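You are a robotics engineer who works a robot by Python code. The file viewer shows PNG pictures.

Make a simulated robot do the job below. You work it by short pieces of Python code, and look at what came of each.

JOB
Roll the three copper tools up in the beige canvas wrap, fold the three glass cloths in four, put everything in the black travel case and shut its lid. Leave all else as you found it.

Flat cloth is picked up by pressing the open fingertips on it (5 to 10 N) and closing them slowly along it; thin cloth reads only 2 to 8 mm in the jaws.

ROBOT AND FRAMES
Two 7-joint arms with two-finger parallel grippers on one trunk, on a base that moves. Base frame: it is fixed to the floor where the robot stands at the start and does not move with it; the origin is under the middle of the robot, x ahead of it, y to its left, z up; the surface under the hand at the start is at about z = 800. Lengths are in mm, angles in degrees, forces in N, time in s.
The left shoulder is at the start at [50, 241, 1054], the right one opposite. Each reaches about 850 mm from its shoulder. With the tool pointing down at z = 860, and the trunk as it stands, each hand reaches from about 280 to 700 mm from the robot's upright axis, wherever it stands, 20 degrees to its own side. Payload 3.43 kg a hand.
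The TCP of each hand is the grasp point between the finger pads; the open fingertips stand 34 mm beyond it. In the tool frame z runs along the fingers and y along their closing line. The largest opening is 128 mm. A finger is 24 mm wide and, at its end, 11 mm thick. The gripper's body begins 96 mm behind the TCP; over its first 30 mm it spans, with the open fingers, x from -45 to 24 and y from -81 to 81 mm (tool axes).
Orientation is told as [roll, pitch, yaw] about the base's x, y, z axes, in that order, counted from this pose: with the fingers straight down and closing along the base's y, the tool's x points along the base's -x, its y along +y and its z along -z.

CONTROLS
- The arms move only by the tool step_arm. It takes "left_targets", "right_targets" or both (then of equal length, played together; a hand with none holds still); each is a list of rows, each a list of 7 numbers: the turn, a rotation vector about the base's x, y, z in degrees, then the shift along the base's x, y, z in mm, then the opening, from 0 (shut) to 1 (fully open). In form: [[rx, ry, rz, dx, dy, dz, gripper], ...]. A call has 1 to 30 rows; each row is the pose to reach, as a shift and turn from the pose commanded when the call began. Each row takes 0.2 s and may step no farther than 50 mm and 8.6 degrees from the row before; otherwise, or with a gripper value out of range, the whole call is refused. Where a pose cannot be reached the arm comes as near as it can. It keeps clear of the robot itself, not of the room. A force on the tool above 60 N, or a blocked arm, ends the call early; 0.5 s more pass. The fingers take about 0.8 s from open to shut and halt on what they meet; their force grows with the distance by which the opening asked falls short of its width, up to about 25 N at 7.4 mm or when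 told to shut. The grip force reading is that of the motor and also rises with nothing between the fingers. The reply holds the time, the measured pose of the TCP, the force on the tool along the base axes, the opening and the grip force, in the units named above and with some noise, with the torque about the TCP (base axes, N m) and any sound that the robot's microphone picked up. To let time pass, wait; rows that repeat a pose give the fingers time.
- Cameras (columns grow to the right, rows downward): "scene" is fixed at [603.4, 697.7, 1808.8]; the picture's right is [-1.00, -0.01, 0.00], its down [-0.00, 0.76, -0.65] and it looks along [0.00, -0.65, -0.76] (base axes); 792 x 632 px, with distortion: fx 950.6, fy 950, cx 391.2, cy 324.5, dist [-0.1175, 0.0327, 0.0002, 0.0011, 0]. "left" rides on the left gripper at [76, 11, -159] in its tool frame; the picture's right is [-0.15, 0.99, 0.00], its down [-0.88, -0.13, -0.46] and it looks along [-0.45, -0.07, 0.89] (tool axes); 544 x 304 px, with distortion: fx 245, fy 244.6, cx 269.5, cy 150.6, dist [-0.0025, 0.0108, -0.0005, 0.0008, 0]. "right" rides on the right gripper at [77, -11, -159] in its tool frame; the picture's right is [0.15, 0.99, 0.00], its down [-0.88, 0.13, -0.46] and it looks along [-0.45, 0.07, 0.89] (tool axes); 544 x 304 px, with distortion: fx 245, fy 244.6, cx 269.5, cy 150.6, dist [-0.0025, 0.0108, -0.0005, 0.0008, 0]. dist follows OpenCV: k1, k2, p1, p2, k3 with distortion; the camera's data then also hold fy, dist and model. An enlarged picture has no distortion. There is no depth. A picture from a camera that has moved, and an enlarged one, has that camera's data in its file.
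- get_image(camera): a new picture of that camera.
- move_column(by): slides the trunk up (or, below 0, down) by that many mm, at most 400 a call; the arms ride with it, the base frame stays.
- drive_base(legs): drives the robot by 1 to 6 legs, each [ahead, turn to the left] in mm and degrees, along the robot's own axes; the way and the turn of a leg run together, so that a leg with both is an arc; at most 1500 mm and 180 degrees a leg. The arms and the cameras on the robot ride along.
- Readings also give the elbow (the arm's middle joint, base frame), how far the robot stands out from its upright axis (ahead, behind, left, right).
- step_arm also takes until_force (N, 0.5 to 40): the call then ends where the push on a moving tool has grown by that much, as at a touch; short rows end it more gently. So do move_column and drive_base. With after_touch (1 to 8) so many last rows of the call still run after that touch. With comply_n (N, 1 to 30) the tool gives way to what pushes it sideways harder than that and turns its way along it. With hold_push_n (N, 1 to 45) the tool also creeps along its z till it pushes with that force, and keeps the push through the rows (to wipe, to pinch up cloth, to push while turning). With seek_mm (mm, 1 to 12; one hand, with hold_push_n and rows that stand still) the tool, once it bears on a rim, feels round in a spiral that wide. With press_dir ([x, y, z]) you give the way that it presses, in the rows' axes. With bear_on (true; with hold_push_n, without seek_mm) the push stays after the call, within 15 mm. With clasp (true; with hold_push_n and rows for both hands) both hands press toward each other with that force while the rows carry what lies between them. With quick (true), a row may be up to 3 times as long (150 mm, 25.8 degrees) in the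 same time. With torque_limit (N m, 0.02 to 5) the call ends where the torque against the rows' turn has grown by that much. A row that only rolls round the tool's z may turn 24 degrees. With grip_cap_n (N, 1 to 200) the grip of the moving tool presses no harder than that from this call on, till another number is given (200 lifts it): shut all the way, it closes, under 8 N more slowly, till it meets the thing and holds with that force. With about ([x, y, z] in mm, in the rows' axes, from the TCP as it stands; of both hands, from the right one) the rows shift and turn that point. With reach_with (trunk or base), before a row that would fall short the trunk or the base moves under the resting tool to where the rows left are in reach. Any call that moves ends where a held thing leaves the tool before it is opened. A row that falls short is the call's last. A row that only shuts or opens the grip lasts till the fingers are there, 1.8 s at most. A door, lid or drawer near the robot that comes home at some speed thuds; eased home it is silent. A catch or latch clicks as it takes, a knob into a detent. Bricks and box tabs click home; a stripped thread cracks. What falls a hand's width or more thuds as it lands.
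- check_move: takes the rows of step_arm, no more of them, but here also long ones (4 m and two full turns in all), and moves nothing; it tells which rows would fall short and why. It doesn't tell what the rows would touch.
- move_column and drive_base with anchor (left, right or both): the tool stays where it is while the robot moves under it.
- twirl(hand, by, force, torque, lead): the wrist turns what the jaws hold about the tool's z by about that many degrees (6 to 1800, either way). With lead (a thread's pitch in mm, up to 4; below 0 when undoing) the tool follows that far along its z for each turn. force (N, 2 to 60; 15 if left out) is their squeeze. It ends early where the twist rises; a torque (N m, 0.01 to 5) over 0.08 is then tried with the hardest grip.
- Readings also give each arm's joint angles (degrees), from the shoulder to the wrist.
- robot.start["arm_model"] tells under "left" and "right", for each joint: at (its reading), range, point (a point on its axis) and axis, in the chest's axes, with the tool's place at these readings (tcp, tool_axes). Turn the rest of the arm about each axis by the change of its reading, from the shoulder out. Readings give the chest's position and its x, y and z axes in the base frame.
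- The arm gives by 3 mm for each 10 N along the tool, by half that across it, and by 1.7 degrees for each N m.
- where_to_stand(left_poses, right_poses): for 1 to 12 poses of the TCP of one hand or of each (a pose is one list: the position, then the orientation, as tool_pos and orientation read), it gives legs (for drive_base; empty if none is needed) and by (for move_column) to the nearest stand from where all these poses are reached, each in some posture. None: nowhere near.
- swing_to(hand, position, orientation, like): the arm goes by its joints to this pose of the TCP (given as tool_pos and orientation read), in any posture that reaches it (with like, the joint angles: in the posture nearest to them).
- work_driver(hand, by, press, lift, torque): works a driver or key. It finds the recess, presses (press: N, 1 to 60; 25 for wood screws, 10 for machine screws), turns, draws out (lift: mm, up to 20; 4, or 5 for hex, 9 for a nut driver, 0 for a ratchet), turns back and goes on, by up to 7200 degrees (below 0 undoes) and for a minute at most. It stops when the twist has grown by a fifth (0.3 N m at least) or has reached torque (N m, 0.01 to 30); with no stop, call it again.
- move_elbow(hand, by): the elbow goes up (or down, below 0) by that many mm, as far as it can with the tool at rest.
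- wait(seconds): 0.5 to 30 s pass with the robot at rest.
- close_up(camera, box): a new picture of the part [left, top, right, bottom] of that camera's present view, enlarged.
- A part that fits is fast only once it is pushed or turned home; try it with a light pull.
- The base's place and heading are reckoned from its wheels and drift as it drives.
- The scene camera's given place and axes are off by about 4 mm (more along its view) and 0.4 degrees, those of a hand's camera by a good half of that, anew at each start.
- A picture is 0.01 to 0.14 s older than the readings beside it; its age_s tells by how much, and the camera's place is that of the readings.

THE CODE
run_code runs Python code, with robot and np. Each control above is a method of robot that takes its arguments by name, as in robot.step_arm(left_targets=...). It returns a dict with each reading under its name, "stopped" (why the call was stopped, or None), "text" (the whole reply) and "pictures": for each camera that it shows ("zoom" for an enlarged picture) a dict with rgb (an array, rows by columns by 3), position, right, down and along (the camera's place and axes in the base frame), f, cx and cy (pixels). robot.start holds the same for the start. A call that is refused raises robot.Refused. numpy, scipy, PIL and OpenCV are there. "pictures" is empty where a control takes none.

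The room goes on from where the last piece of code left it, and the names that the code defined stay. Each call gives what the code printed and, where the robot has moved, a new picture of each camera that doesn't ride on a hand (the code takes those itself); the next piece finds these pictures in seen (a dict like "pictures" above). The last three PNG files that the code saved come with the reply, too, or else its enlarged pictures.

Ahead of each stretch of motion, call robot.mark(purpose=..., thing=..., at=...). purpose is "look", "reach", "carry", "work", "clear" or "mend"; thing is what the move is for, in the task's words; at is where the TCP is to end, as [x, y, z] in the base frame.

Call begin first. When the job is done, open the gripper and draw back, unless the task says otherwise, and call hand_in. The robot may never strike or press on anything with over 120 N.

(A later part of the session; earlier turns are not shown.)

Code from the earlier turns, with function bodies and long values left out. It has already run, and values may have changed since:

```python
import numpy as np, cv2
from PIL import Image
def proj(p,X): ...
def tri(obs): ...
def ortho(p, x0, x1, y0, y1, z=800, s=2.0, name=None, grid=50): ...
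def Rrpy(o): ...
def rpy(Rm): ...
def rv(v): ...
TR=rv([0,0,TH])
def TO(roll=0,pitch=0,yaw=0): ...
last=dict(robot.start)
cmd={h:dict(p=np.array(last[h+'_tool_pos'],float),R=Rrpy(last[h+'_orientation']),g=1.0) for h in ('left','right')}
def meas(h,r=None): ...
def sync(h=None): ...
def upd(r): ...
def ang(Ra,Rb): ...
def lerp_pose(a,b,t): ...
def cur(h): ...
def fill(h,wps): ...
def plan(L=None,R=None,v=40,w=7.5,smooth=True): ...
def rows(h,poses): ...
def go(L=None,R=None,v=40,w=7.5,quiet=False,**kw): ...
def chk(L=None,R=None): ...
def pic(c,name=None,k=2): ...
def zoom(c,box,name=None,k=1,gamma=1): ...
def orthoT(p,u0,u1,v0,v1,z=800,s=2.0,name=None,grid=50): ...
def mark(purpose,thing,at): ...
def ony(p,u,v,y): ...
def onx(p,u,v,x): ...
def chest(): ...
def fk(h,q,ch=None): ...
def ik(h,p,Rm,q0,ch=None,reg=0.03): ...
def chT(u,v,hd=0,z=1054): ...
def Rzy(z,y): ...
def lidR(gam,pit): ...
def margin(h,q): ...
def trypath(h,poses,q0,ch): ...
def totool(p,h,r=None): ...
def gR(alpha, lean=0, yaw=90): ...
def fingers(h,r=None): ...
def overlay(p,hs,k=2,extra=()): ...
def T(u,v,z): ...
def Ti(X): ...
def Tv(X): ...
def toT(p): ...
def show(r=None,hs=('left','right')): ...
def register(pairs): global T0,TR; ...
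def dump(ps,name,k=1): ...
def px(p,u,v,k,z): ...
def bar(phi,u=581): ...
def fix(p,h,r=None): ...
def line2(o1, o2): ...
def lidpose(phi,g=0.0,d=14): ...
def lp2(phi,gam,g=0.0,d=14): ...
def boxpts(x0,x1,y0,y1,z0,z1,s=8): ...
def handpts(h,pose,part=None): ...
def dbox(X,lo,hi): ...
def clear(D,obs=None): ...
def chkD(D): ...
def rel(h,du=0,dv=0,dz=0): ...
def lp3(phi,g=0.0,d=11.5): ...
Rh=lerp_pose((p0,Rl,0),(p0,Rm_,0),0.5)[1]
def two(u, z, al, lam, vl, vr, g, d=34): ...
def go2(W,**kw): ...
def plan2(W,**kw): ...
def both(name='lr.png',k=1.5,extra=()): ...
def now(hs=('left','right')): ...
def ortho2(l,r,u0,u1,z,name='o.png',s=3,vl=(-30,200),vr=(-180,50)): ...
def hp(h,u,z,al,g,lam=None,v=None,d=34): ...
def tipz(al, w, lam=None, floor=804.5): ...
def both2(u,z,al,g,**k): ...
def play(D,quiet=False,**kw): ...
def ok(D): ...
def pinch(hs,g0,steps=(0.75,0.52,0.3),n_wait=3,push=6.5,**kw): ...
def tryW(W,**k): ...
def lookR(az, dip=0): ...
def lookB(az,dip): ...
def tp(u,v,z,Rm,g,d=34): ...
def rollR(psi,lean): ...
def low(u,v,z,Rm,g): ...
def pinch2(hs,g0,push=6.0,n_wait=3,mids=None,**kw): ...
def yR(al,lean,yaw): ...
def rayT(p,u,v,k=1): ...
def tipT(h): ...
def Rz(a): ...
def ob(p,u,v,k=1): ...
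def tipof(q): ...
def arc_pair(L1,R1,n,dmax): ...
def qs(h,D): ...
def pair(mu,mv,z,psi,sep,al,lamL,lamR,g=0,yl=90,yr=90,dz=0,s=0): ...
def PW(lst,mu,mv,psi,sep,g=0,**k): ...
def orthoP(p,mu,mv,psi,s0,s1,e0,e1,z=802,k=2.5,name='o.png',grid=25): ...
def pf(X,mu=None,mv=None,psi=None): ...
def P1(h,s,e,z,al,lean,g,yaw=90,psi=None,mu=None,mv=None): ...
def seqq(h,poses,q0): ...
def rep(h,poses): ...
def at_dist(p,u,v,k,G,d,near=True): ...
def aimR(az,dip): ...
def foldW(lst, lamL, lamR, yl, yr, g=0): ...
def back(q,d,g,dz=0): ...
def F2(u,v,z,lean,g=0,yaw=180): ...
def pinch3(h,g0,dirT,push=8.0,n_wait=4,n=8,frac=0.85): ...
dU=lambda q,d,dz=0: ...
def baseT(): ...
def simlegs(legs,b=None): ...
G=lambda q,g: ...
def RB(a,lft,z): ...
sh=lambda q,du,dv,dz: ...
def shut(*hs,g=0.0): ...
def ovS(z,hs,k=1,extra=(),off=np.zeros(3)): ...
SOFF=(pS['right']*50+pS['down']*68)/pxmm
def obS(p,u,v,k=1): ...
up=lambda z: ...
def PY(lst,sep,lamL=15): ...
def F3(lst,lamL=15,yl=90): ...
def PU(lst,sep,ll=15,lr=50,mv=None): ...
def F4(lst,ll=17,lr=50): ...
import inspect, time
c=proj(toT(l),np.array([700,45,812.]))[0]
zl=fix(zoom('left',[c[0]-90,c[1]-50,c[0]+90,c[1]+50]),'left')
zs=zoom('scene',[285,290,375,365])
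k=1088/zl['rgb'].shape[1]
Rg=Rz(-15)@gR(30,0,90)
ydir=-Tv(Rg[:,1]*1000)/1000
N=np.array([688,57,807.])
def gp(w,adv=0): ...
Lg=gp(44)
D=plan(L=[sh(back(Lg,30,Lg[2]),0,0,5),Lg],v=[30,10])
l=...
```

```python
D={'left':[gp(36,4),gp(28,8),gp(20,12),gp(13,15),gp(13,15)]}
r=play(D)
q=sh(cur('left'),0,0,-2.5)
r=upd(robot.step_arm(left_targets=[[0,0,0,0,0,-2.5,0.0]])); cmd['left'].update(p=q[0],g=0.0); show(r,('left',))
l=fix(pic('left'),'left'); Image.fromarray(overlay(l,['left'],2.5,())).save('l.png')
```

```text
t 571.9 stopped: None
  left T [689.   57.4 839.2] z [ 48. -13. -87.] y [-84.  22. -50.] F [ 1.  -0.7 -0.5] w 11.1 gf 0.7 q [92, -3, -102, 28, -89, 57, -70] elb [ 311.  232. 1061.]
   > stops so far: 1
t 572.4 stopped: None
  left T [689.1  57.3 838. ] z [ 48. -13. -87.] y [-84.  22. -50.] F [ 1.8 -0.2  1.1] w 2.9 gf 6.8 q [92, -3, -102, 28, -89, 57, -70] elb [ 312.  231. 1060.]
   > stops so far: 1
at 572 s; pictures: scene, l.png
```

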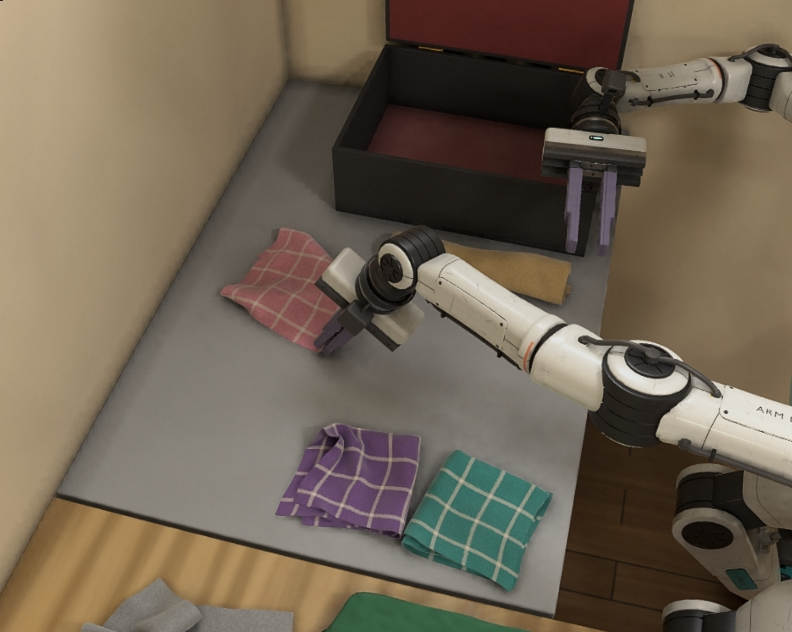

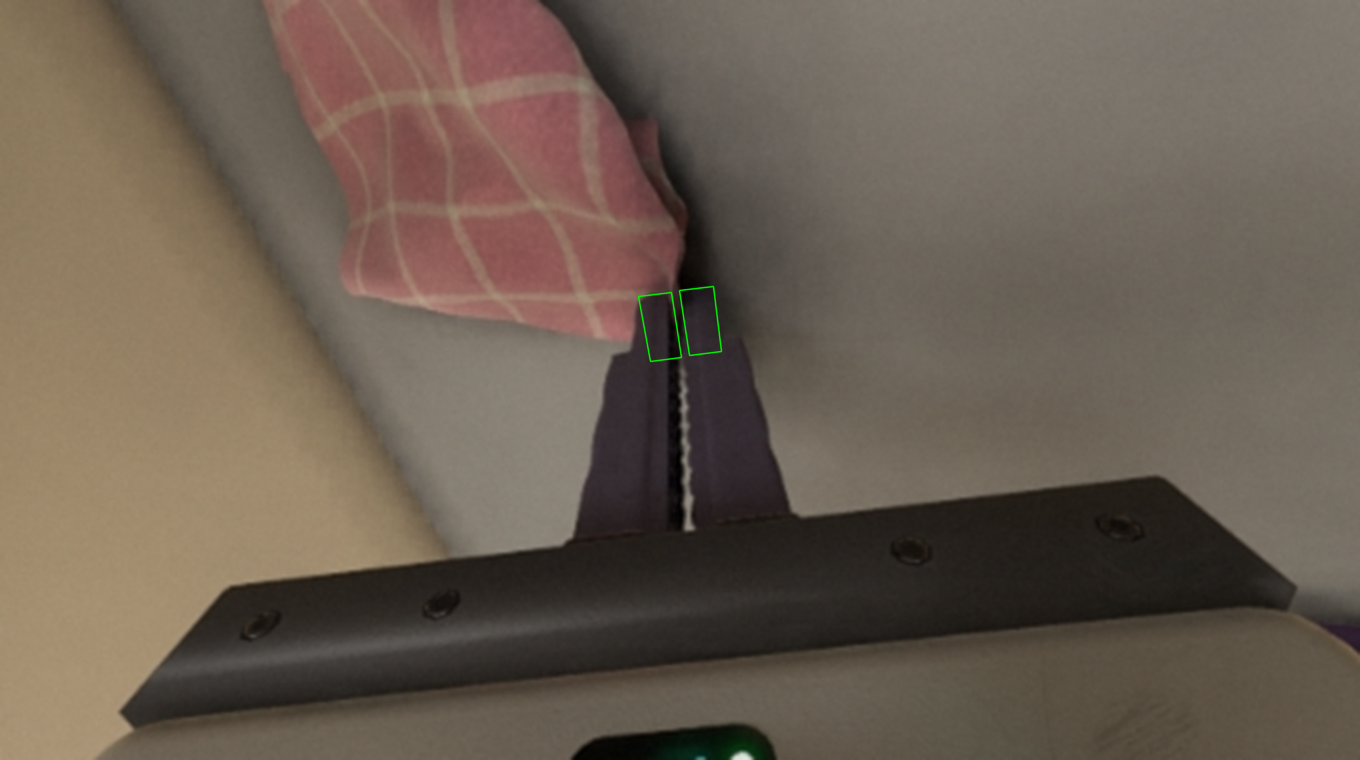

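```python
Lh=tp(410,115,1260,gR(30,18,90),0)
mark('carry','pink glass cloth',Lh[0])
r=go(L=[sh(cur('left'),-4,0,25)],v=13)
if last['left_grip_force']>15 and last['left_gripper_width']>1.5:
    D=plan(L=[tp(650,62,950,Rz(-12)@gR(32,4,90),0),tp(560,80,1110,Rz(-8)@gR(35,10,90),0),tp(470,100,1220,Rz(-3)@gR(33,15,90),0),tp(425,111,1252,gR(31,17,90),0),Lh],v=[30,35,28,18,8])
    clear(D)
    if ok(D):
        r=play(D); time.sleep(3)
        l,rr=both()
```

```text
t 573.1 stopped: None
  left T [684.8  57.5 862.5] z [ 48. -13. -87.] y [-84.  22. -50.] F [ 1.9 -1.7 -1.5] w 2.9 gf 6.2 q [94, -2, -101, 32, -89, 59, -68] elb [ 312.  241. 1075.]
   > stops so far: 1
at 573 s; pictures: scene
```

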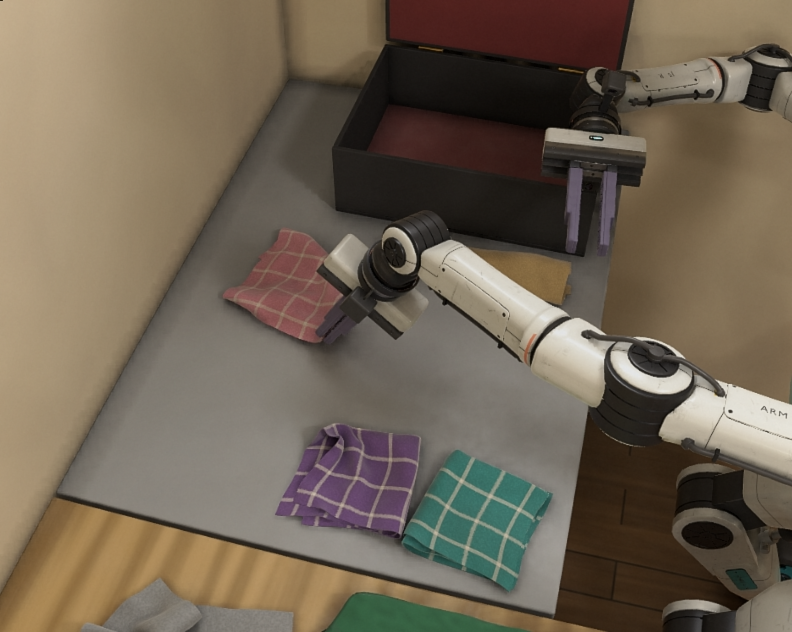

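```python
D=plan(L=[tp(650,62,950,Rz(-12)@gR(32,4,90),0),tp(560,80,1110,Rz(-8)@gR(35,10,90),0),tp(470,100,1220,Rz(-3)@gR(33,15,90),0),tp(425,111,1252,gR(31,17,90),0),Lh],v=[25,30,25,18,8])
clear(D)
if ok(D):
    r=play(D); time.sleep(3)
    l,rr=both()
```

```text
26 rows {'hands': (117.6, 1), 'lf-table': (46.6, 0)}
t 578.8 stopped: None
  left T [ 393.9  126.4 1288. ] z [ 47. -32. -82.] y [-87.   0. -50.] F [ 0.1 -2.  -0.7] w 2.9 gf 6.9 q [142, 28, -82, 73, -64, 98, -37] elb [ 177.  398. 1281.]
   > stops so far: 1
at 582 s; pictures: scene, lr.png
```

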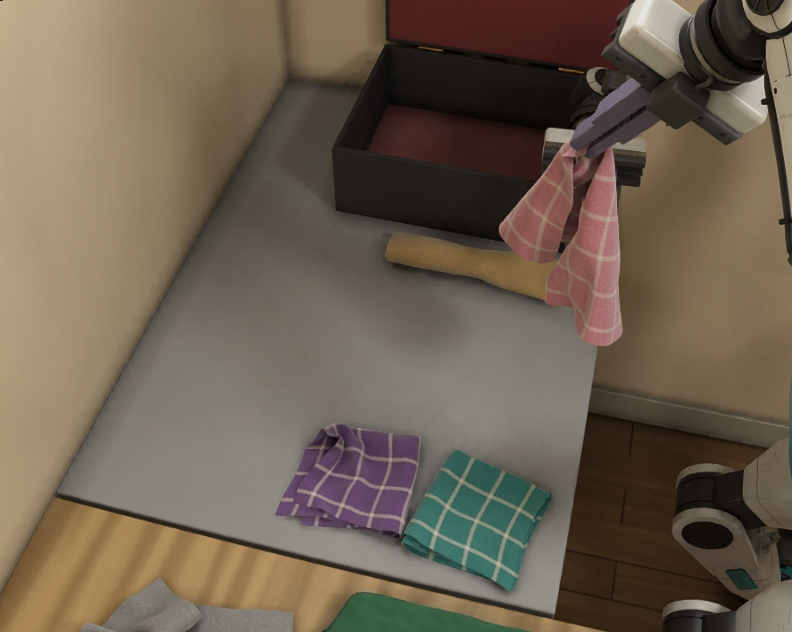

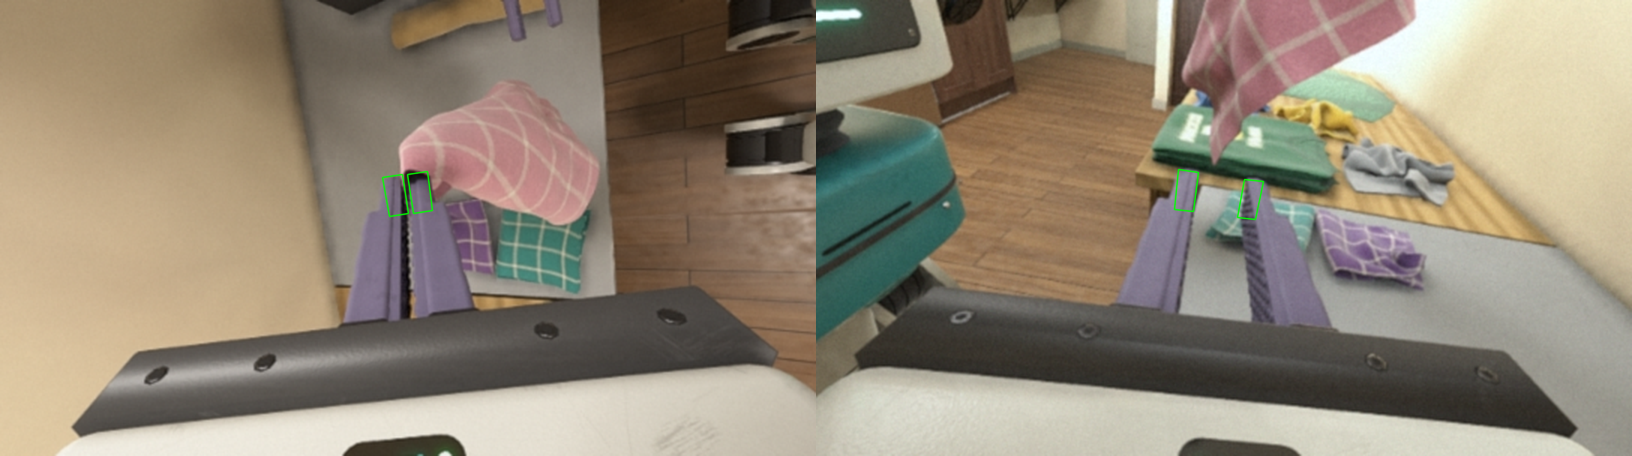

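```python
zs=zoom('scene',[440,125,700,360]); zr=fix(zoom('right',[190,0,430,134]),'right')
dump([up(zr),zs['rgb']],'z.png'); zl=fix(zoom('left',[220,30,460,164],'o.png',2),'left')
```

```text
at 582 s; pictures: z.png, o.png
```

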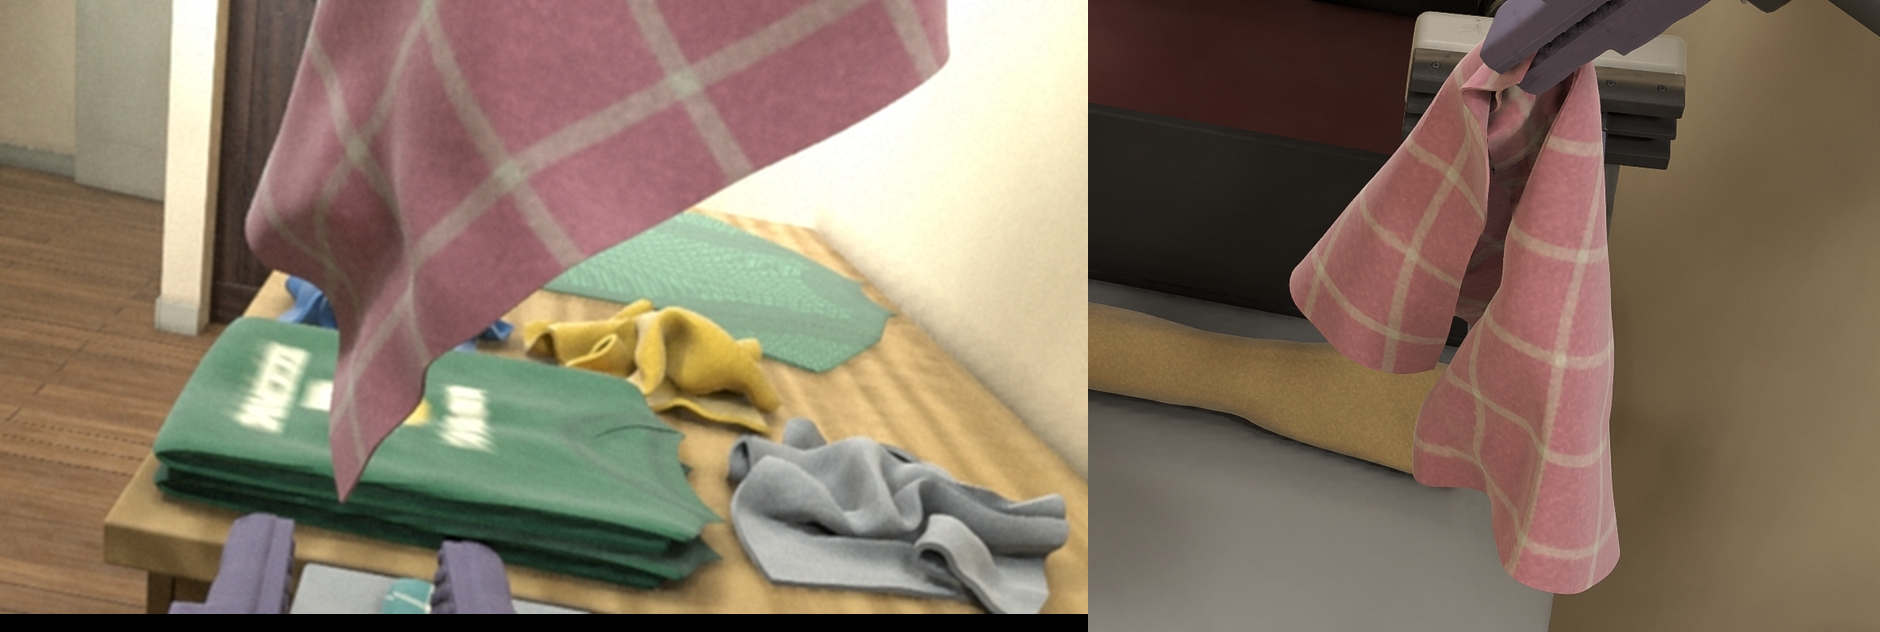

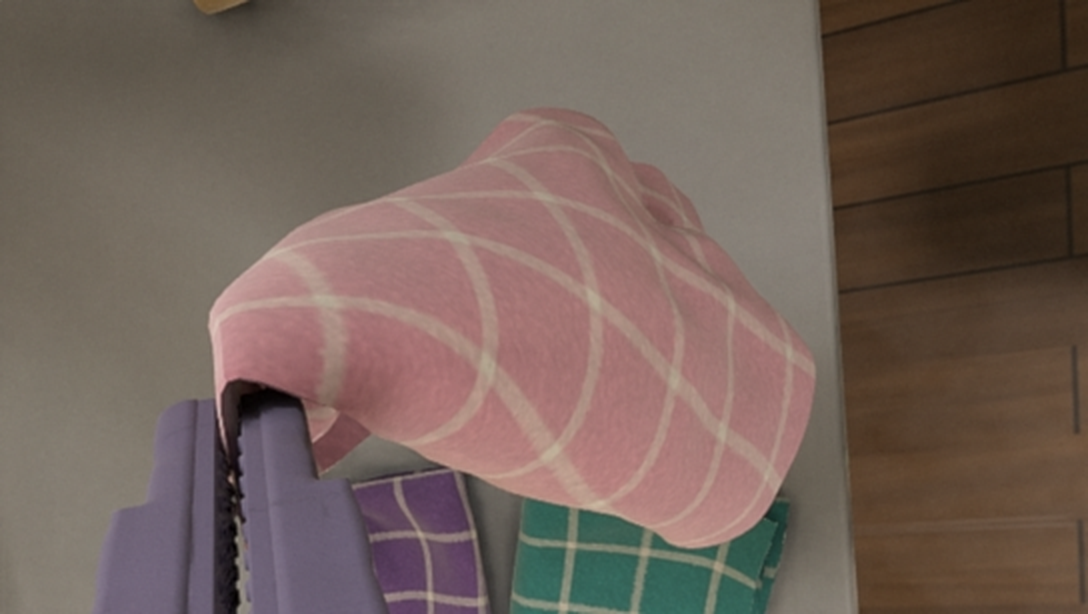

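```python
k=1088/zr['rgb'].shape[1]
Gp=tipT('left'); print(Gp)
o,rd=rayT(zr,343,500,k); print(o,rd*100)
for d in (330,350,360): print(d,at_dist(zr,343,500,k,Gp,d))
# stripe crossings in right zoom with cloth coords from corner C (a along the long visible edge, b along other)
pts={'C':((343,500),(0,0)),'e1':((365,440),(23,0)),'x11':((345,395),(23,23)),'x21':((412,268),(70,23)),'x31':((507,175),(117,23)),'x41':((683,80),(163,23)),'e3':((570,262),(117,0)),'e4':((745,172),(163,0)),'e5':((925,75),(210,0))}
for n,(px,ab) in pts.items():
    o,rd=rayT(zr,*px,k); print(n,[ (o+rd*(v-o[1])/rd[1]).round().tolist() for v in (60,100,140)])
```

```text
[ 410.   115.6 1260.1]
[ 390.6 -201.7 1105.2] [ -4.8  90.2 -42.9]
330 [array([ 389., -165., 1088.]), array([371., 156., 935.])]
350 [array([ 390., -196., 1103.]), array([370., 187., 920.])]
360 [array([ 391., -211., 1110.]), array([369., 202., 913.])]
C [[377.0, 60.0, 981.0], [374.0, 100.0, 962.0], [372.0, 140.0, 942.0]]
e1 [[380.0, 60.0, 998.0], [378.0, 100.0, 981.0], [376.0, 140.0, 965.0]]
x11 [[373.0, 60.0, 1008.0], [371.0, 100.0, 993.0], [368.0, 140.0, 978.0]]
x21 [[384.0, 60.0, 1040.0], [383.0, 100.0, 1030.0], [382.0, 140.0, 1020.0]]
x31 [[401.0, 60.0, 1063.0], [403.0, 100.0, 1056.0], [404.0, 140.0, 1050.0]]
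x41 [[432.0, 60.0, 1086.0], [439.0, 100.0, 1083.0], [445.0, 140.0, 1080.0]]
e3 [[419.0, 60.0, 1048.0], [423.0, 100.0, 1039.0], [427.0, 140.0, 1030.0]]
e4 [[450.0, 60.0, 1071.0], [459.0, 100.0, 1066.0], [468.0, 140.0, 1061.0]]
e5 [[479.0, 60.0, 1094.0], [492.0, 100.0, 1092.0], [505.0, 140.0, 1091.0]]
at 582 s; pictures: none, as the robot has not moved
```

```python
zr2=fix(zoom('right',[215,45,335,115]),'right')
c=proj(toT(seen['scene']),np.array([373,135,945.])-SOFF)[0]; print(c)
zs2=zoom('scene',[c[0]-66,c[1]-53,c[0]+66,c[1]+53])
o,rd=rayT(zr,343,500,k)
ex=[o+rd*(v-o[1])/rd[1]-SOFF for v in (60,80,100,120,140,160,180)]
dump([up(zr2),ovS(zs2,[],1,ex)],'z.png')
```

```text
[572.9 377.7]
at 582 s; pictures: z.png
```

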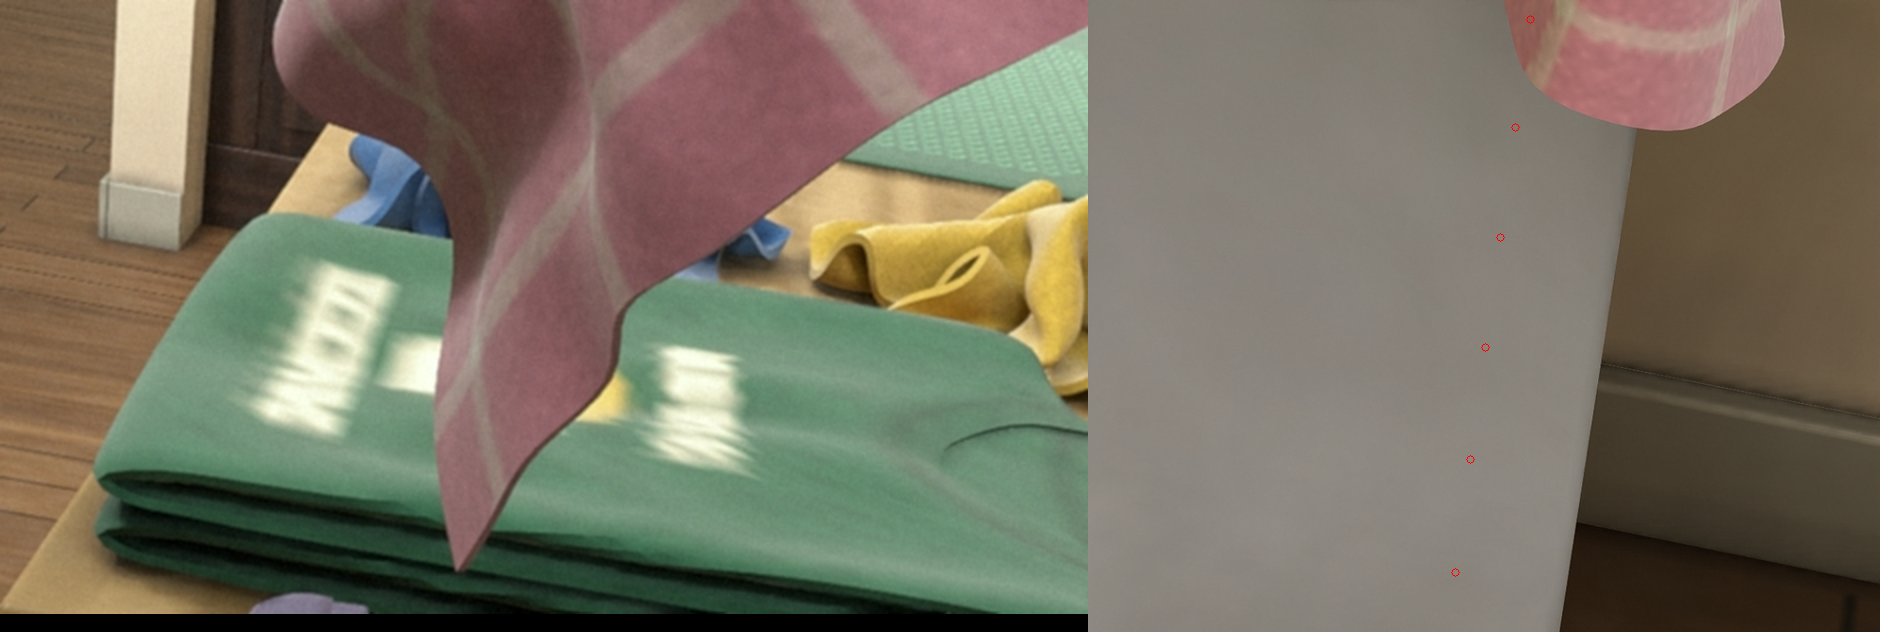

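```python
print(last['trunk travel left (down, up)'], last['chest position'])
C0=np.array([377,58,982.])
for az,dip in ((112,-20),(112,-30),(105,-25),(120,-25)):
    Rc=aimR(az,dip); qc=tp(*(C0+[0,0,14]),Rc,0.2,d=34-12)
    print(az,dip); rep('right',[back(qc,75,0.2),qc])
    E,M,el,Q=trypath('right',[(qc[0],qc[1])],last['right_joint angles'],chest())
    print('   joints', [Ti(x).round().tolist() for x in fk('right',Q[-1],chest())[2]])
```

```text
[-226.0, 175.0] [-35.9, 42.8, 1055.1]
112 -20
   r [399.   3. 974.] 0.0 30 [55, 32, -60, 68, -10, 85, -95] [ 223. -360.  906.]
   r [ 373.   68. 1000.] 0.0 37 [55, 29, -61, 79, -11, 72, -94] [ 228. -348.  903.]
   joints [[-2.0, -144.0, 1055.0], [-3.0, -208.0, 1055.0], [62.0, -254.0, 1007.0], [227.0, -347.0, 899.0], [312.0, -298.0, 895.0], [468.0, -167.0, 908.0], [448.0, -119.0, 927.0]]
112 -30
   r [397.   7. 964.] 0.0 27 [49, 27, -58, 64, -6, 88, -99] [ 217. -337.  877.]
   r [ 373.   68. 1002.] 0.0 34 [49, 25, -59, 76, -6, 74, -98] [ 220. -329.  876.]
   joints [[-2.0, -144.0, 1055.0], [-3.0, -208.0, 1055.0], [59.0, -248.0, 999.0], [218.0, -326.0, 871.0], [302.0, -278.0, 861.0], [461.0, -149.0, 867.0], [443.0, -105.0, 895.0]]
105 -25
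   r [392.   3. 969.] 0.0 39 [47, 36, -57, 78, -7, 76, -101] [ 193. -378.  884.]
   r [ 374.   69. 1001.] 0.0 45 [48, 32, -58, 86, -8, 64, -99] [ 206. -359.  882.]
   joints [[-2.0, -144.0, 1055.0], [-3.0, -208.0, 1055.0], [54.0, -257.0, 1001.0], [203.0, -356.0, 876.0], [286.0, -303.0, 872.0], [438.0, -168.0, 887.0], [425.0, -120.0, 910.0]]
120 -25
   r [406.   9. 969.] 0.0 16 [58, 21, -61, 51, -9, 99, -94] [ 250. -307.  904.]
   r [ 372.   67. 1001.] 0.0 24 [56, 22, -61, 68, -9, 84, -93] [ 244. -311.  898.]
   joints [[-2.0, -144.0, 1055.0], [-3.0, -208.0, 1055.0], [67.0, -244.0, 1006.0], [243.0, -310.0, 895.0], [330.0, -266.0, 885.0], [494.0, -145.0, 887.0], [469.0, -101.0, 910.0]]
at 582 s; pictures: none, as the robot has not moved
```

```python
Rc=aimR(110,-24); C1=C0+[0,0,150]
qc=tp(*(C1+[0,0,14]),Rc,0.2,d=34-12); qp=back(qc,75,0.2)
mark('reach','corner of the pink glass cloth',qc[0])
z0={h:meas(h)[0][2] for h in cmd}
r=upd(robot.move_column(by=150))
for h in cmd: cmd[h]['p']=cmd[h]['p']+np.array([0,0,meas(h)[0][2]-z0[h]])
show(r); print(r['chest position'])
D=plan(R=[qp],v=25,w=6); clear(D)
if ok(D):
    r=play(D); time.sleep(3)
    rr=fix(pic('right'),'right'); Image.fromarray(overlay(rr,['right'],2.5,(C1,))).save('r.png')
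```

```text
t 584.0 stopped: None
  left T [ 393.4  125.9 1436.9] z [ 47. -31. -82.] y [-87.   0. -50.] F [-0.2 -0.8  0.4] w 2.9 gf 6.9 q [143, 28, -84, 73, -63, 98, -37] elb [ 174.  399. 1432.]
  right T [ 388.6  -53.7 1154.2] z [ -8.  99. -14.] y [100.   8.   0.] F [-0.4  3.3 -0.9] w 25.9 gf 0.1 q [70, 57, -67, 101, -24, 57, -75] elb [ 167. -461. 1149.]
   > stops so far: 1
[-35.8, 42.7, 1204.7]
6 rows {'hands': (275.8, 0), 'rb-case': (29.4, 5)}
t 585.8 stopped: None
  right T [ 407.3  -25.5 1107.2] z [-31.  86.  41.] y [94. 34.  0.] F [-1.9  2.8  1.1] w 25.9 gf 0.2 q [52, 32, -60, 70, -7, 83, -98] elb [ 214. -362. 1045.]
   > stops so far: 1
at 586 s; pictures: scene, r.png
```

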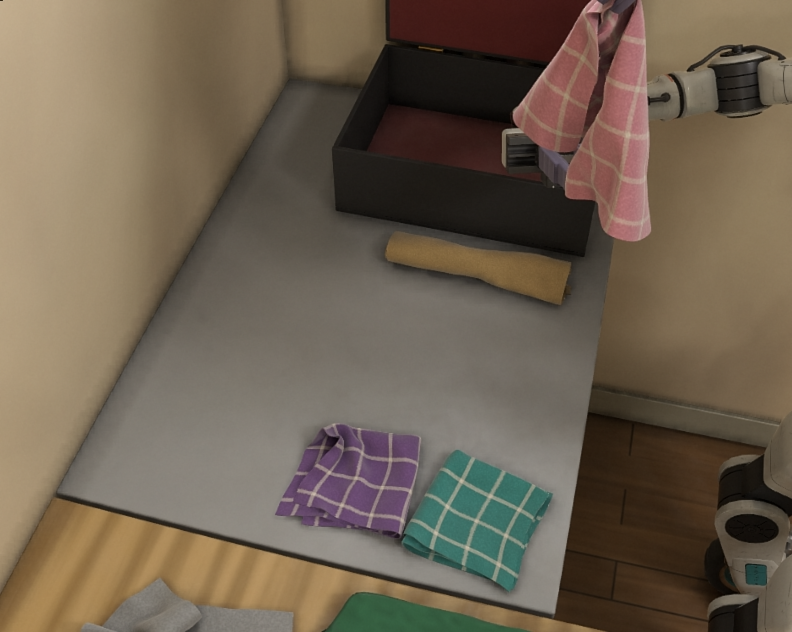

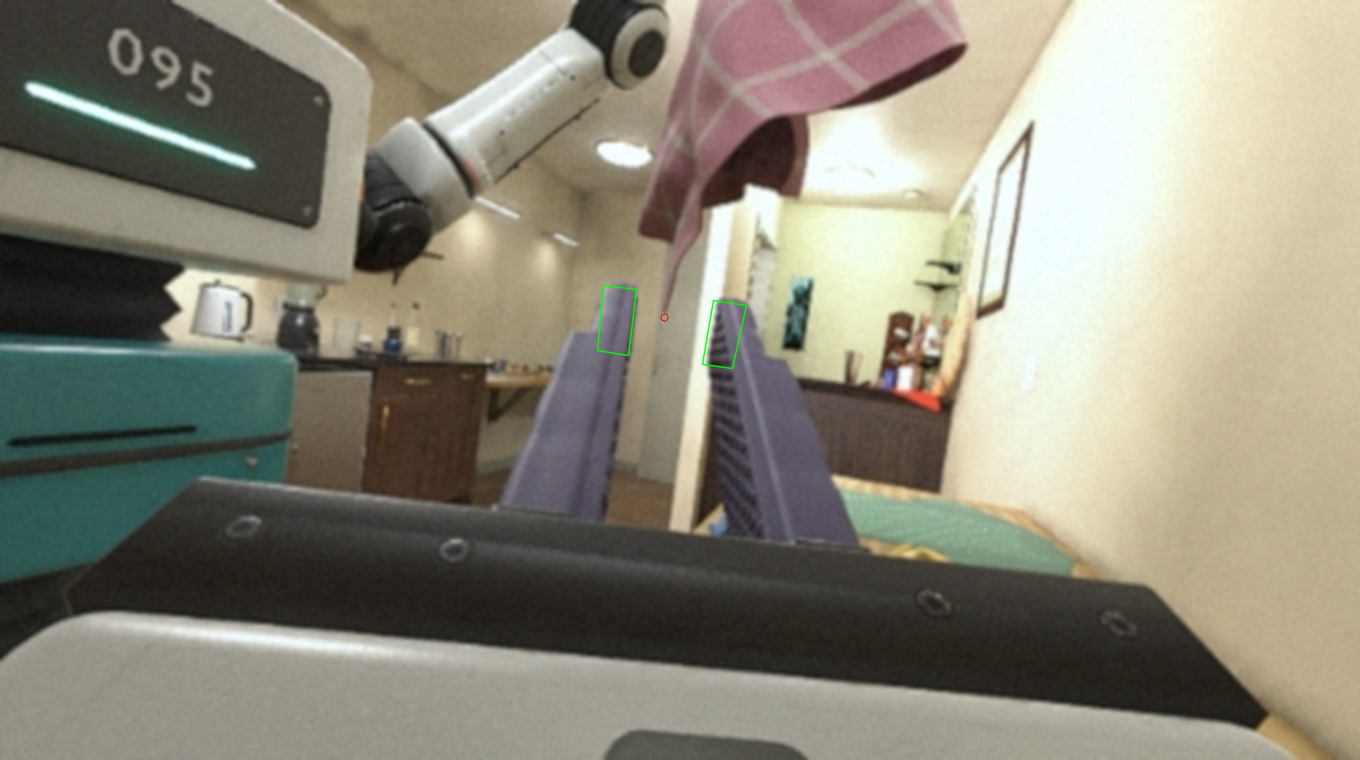

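```python
zr3=fix(zoom('right',[210,62,330,130]),'right')
Image.fromarray(up(zr3)).save('z.png')
zr2s=dict(zr2); zr2s['position']=np.array(zr2['position'])+np.array([0,0,148.9])+TR@np.array([-0.5,-0.5,0])
```

```text
at 586 s; pictures: z.png
```

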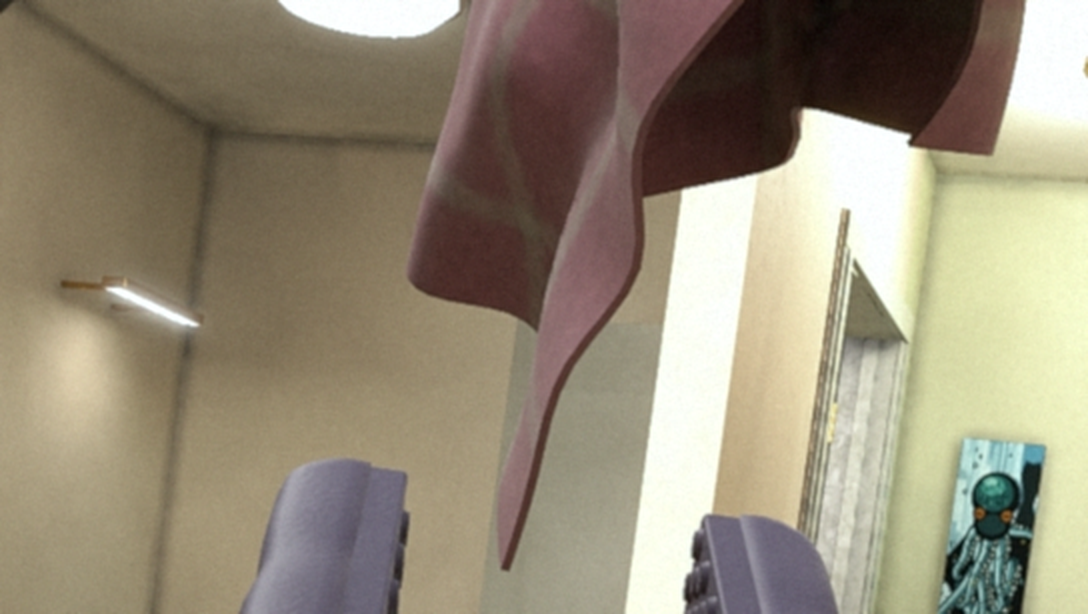

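```python
k=2
print(zr3['rgb'].shape,zr2['rgb'].shape)
for n,a,b in [('apex',(505,569),(458,571)),('kink1',(558,388),(530,458)),('kink2',(638,265),(615,368)),('e2',(640,150),(628,300))]:
    print(n,tri([ob(zr3,*a,k),ob(zr2s,*b,k)]))
Ap=tri([ob(zr3,505,569,k),ob(zr2s,458,571,k)])[0]
# far edge: first stripe end in the earlier view, 22 mm from the apex
print('far e1',at_dist(zr2s,437,425,k,Ap,22)); print('near e1',at_dist(zr2s,503,495,k,Ap,22)); print('x11',at_dist(zr2s,473,368,k,Ap,31))
print(np.linalg.norm(Ap-tipT('left')))
```

```text
(307, 544, 3) (307, 544, 3)
apex (array([ 376. ,   59.1, 1129. ]), [0.2, 0.2])
kink1 (array([ 382.9,   49.8, 1150.1]), [0.3, 0.3])
kink2 (array([ 391.2,   47. , 1164.3]), [0.3, 0.3])
e2 (array([ 391.4,   39.7, 1175.1]), [0.0, 0.0])
far e1 [array([ 371.,   55., 1150.]), array([ 369.,   76., 1142.])]
near e1 [array([ 381.,   46., 1146.]), array([ 379.,   81., 1131.])]
x11 [array([ 374.,   53., 1159.]), array([ 372.,   84., 1148.])]
288.0620473591197
at 586 s; pictures: none, as the robot has not moved
```

```python
qc=tp(373.5,69.5,1148.5,aimR(112,-25),0.2)
D=plan(R=[back(qc,25,0.2),qc],v=[20,9]); clear(D)
if ok(D):
    r=play(D)
    rr=fix(pic('right'),'right'); z=fix(zoom('right',[210,85,330,153]),'right')
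    dump([overlay(rr,['right'],2,(Ap,)),up(z)],'r.png')
```

```text
6 rows {'hands': (246.6, 5), 'rb-case': (33.7, 0)}
t 587.8 stopped: None
  right T [ 385.6   41.  1134.7] z [-34.  84.  43.] y [93. 37.  1.] F [-0.7  1.5  0.8] w 25.9 gf 0.1 q [53, 28, -62, 77, -7, 73, -98] elb [ 227. -339. 1042.]
   > stops so far: 1
at 588 s; pictures: scene
```

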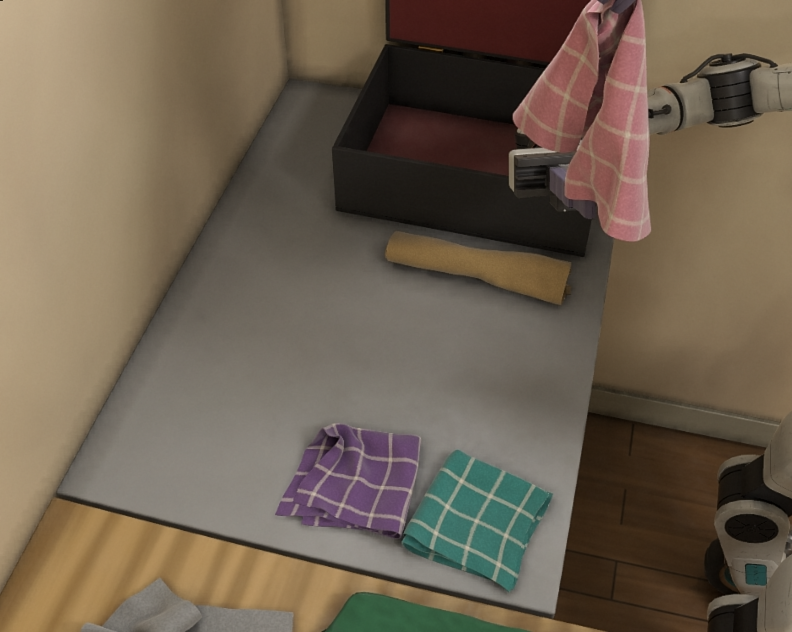

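View /workdir/runs/start0/r.png

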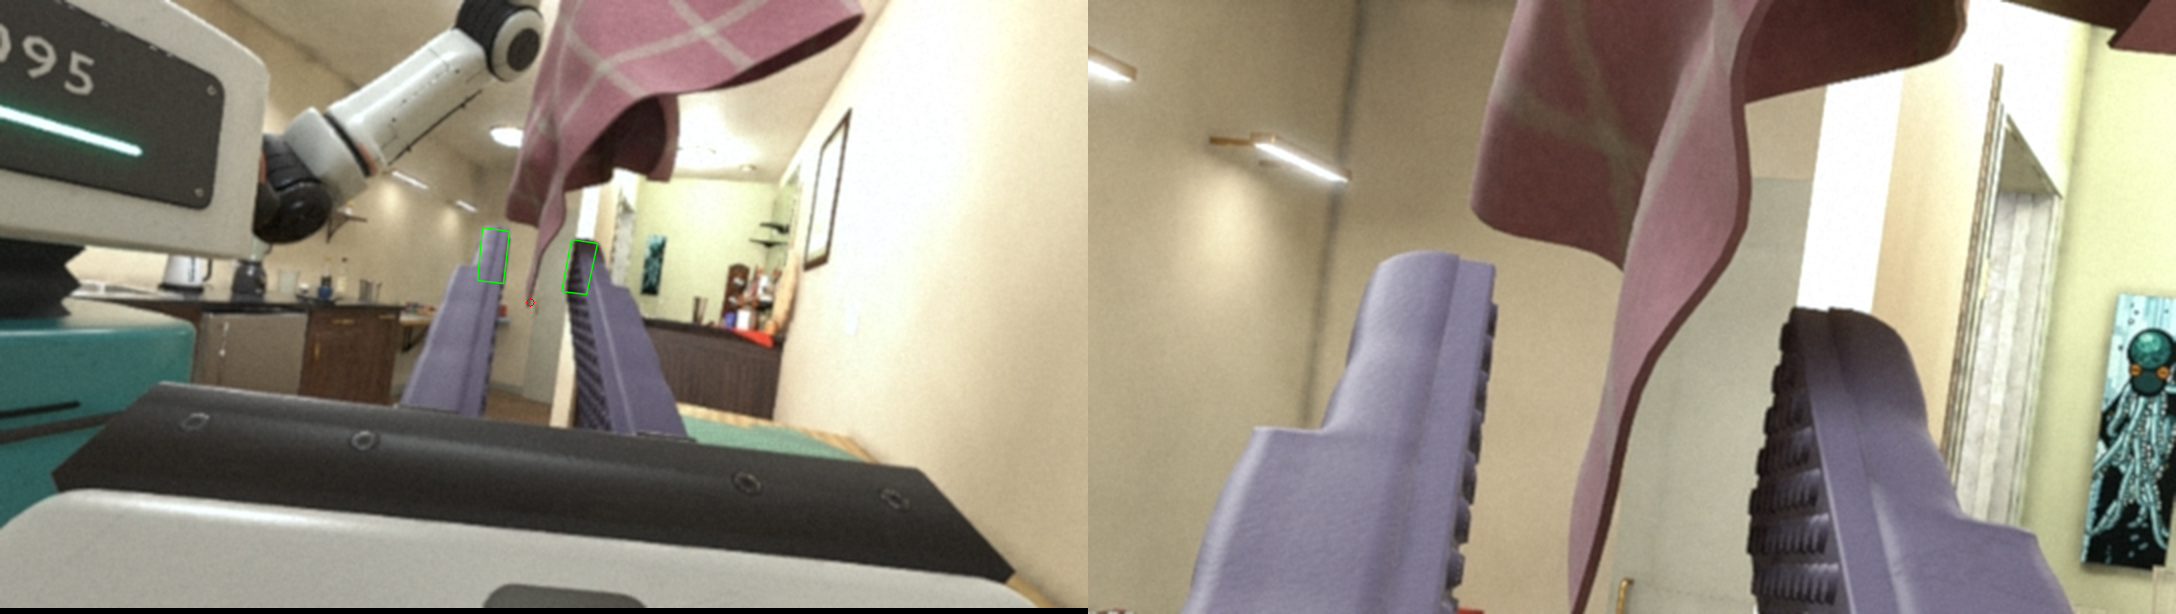

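```python
dump([overlay(rr,['right'],2,(Ap,)),up(z)],'lr.png')
```

```text
at 588 s; pictures: none, as the robot has not moved
```

```python
shut('right')
W=[(tp(408,200,1365,gR(30,30,90),0),tp(380,65,1160,aimR(108,-5),0)),
   (tp(405,270,1300,gR(28,45,90),0),tp(388,62,1195,aimR(100,25),0)),
   (tp(400,295,1220,gR(22,60,90),0),tp(398,62,1260,gR(15,-35,-90),0)),
   (tp(400,235,1150,gR(12,72,90),0),tp(400,65,1320,gR(25,-8,-90),0))]
D=plan2(W,v=28,w=6.5); clear(D); qs('left',D); qs('right',D)
print([round(np.linalg.norm(tipof(a)-tipof(b))) for a,b in zip(D['left'],D['right'])])
for y in (-45,0,30,45,60):
    print(y); rep('right',[W[1][1],W[3][1],tp(400,65,1320,Rz(y)@gR(25,0,0),0)][2:])
print(ok(D))
```

```text
t 588.5 stopped: None
  right T [ 385.3   41.  1134.8] z [-34.  84.  43.] y [93. 37. -0.] F [-0.5  1.1  0.2] w 2.0 gf 25.2 q [53, 28, -62, 77, -7, 73, -98] elb [ 226. -340. 1042.]
   > stops so far: 1
20 rows {'hands': (205.6, 11)}
left 0.0 19.0 [ 95.  78. -90.  96. -19.  69. -91.] [  93.  571. 1211.]
right 0.0 23.5 [144.   8. -94.  72. -59.  91. -25.] [ 181. -232. 1453.]
[258, 251, 248, 247, 239, 233, 230, 230, 234, 227, 223, 222, 224, 229, 236, 230, 226, 227, 232, 240]
-45
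   r [ 400.   65. 1320.] 5.6 3 [148, -20, -113, 37, -51, 112, -88] [ 157.  -87. 1441.]
0
   r [ 400.   65. 1320.] 0.0 9 [137, 0, -83, 65, -72, 105, -113] [ 206. -193. 1433.]
30
   r [ 400.   65. 1320.] 0.0 9 [130, 8, -74, 71, -73, 102, -139] [ 231. -238. 1406.]
45
   r [ 400.   65. 1320.] 0.0 5 [126, 10, -70, 71, -72, 101, -154] [ 242. -248. 1391.]
60
   r [ 400.   65. 1320.] 0.2 3 [118, 8, -56, 68, -79, 108, -169] [ 265. -237. 1357.]
True
at 589 s; pictures: scene
```

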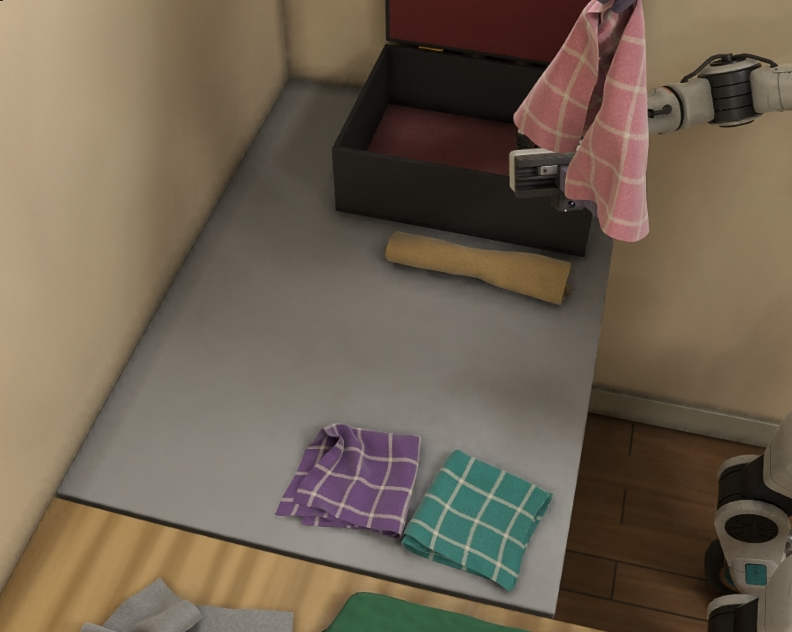

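```python
mark('work','pink glass cloth',W[-1][1][0])
r=play(D); time.sleep(1.5)
l,rr=both()
```

```text
t 593.3 stopped: None
  left T [ 396.9  267.5 1161.2] z [  7. -95. -30.] y [-98.  -1. -21.] F [-1.  -1.5  1.2] w 2.9 gf 6.6 q [93, 78, -89, 96, -19, 69, -91] elb [  92.  572. 1209.]
  right T [ 385.7   59.9 1352. ] z [ 42.  14. -90.] y [91.  0. 42.] F [-0.4  1.4 -1.1] w 2.0 gf 25.0 q [143, 8, -93, 72, -60, 92, -25] elb [ 182. -233. 1452.]
   > stops so far: 1
at 594 s; pictures: scene, lr.png
```

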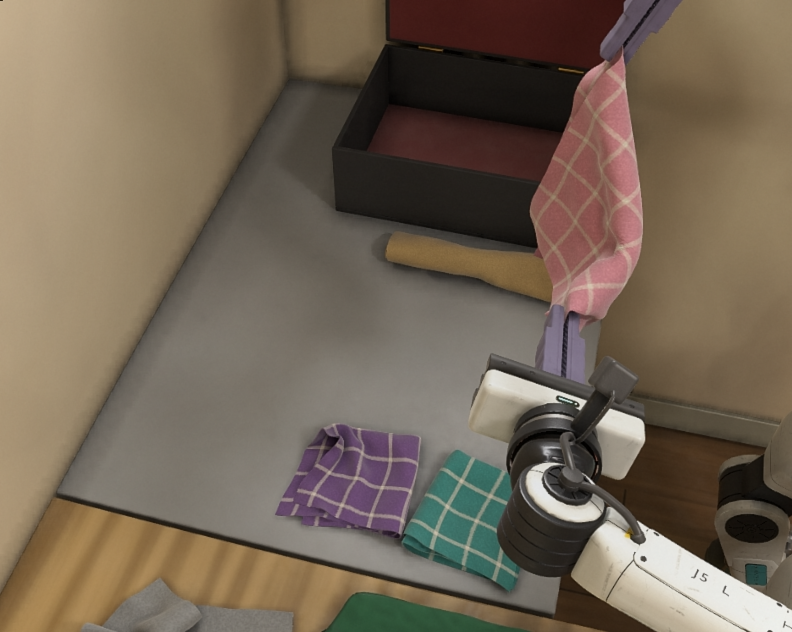

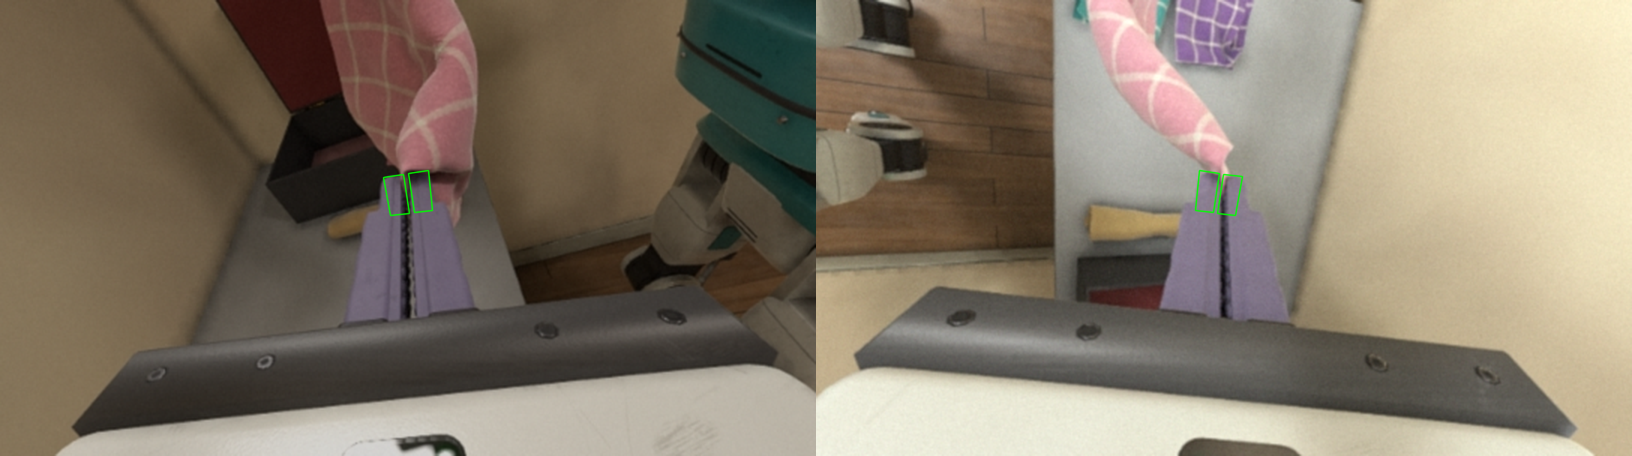

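```python
L0=cur('left'); R0=cur('right')
Lv=tp(425,225,1085,aimR(-108,2),0.2)
Rh=tp(400,65,1295,Rz(15)@gR(32,0,0),0)
D=plan(L=[G(L0,0.25),G(L0,0.25),back(L0,25,0.25,dz=-5),lerp_pose(back(L0,25,0.25,dz=-5),Lv,0.5),Lv],R=[R0,R0,R0,tp(400,65,1305,gR(32,0,-40),0),Rh],v=15,w=6)
clear(D); qs('left',D); qs('right',D)
if ok(D):
    r=play(D); time.sleep(3)
    l,rr=both()
```

```text
Traceback (most recent call last):
  File "code268", line 2, in <module>
    Lv=tp(425,225,1085,aimR(-108,2),0.2)
                       ~~~~^^^^^^^^
  File "code127", line 3, in aimR
    def aimR(az,dip): return Rz(az)@gR(90-dip,0,180)
                                    ~~^^^^^^^^^^^^^^
  File "code13", line 5, in gR
    return TR@rv([0,-alpha,0])@rv([-lean,0,0])@Rrpy([0,0,yaw])
                                               ~~~~^^^^^^^^^^^
  File "code5", line 4, in Rrpy
    def Rrpy(o): return Rot.from_euler('xyz',o,degrees=True).as_matrix()@R0
                        ~~~~~~~~~~~~~~~~~~~~~~~~~~~~~~~~~~~~~~~~~~~~~~~~^~~
ValueError: setting an array element with a sequence. The requested array has an inhomogeneous shape after 1 dimensions. The detected shape was (3,) + inhomogeneous part.
at 594 s; pictures: none, as the robot has not moved
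```

```python
R0=np.diag([-1.,1,-1])
print(ang(meas('right')[1],cmd['right']['R']),ang(meas('left')[1],cmd['left']['R']))
La=cur('left'); Ra=cur('right')
Lv=tp(425,225,1085,aimR(-108,2),0.2)
Rh=tp(400,65,1295,Rz(15)@gR(32,0,0),0)
D=plan(L=[G(La,0.25),G(La,0.25),back(La,25,0.25,dz=-5),lerp_pose(back(La,25,0.25,dz=-5),Lv,0.5),Lv],R=[Ra,Ra,Ra,tp(400,65,1305,gR(32,0,-40),0),Rh],v=15,w=6)
clear(D); qs('left',D); qs('right',D)
if ok(D):
    r=play(D); time.sleep(3)
    l,rr=both()
```

```text
0.16236460749727505 0.4547347907716909
22 rows {'hands': (218.1, 0)}
left 0.0 14.6 [  78.   50.  -92.   56.   -5.  100. -103.] [ 216.  497. 1161.]
right 0.0 20.3 [ 136.   11.  -85.   85.  -73.   92. -118.] [ 207. -252. 1429.]
t 599.7 stopped: None
  left T [ 435.4  257.6 1087.6] z [-31. -95.  -3.] y [-95.  31.   0.] F [-0.7 -1.9  0.1] w 26.0 gf 0.0 q [79, 50, -92, 56, -4, 100, -104] elb [ 216.  498. 1163.]
  right T [ 383.7   59.9 1324.2] z [ 51.  13. -85.] y [-26.  97.  -0.] F [-1.7  1.2  0.4] w 2.0 gf 25.3 q [137, 11, -85, 84, -74, 92, -118] elb [ 207. -251. 1430.]
   > stops so far: 1
at 603 s; pictures: scene, lr.png
```

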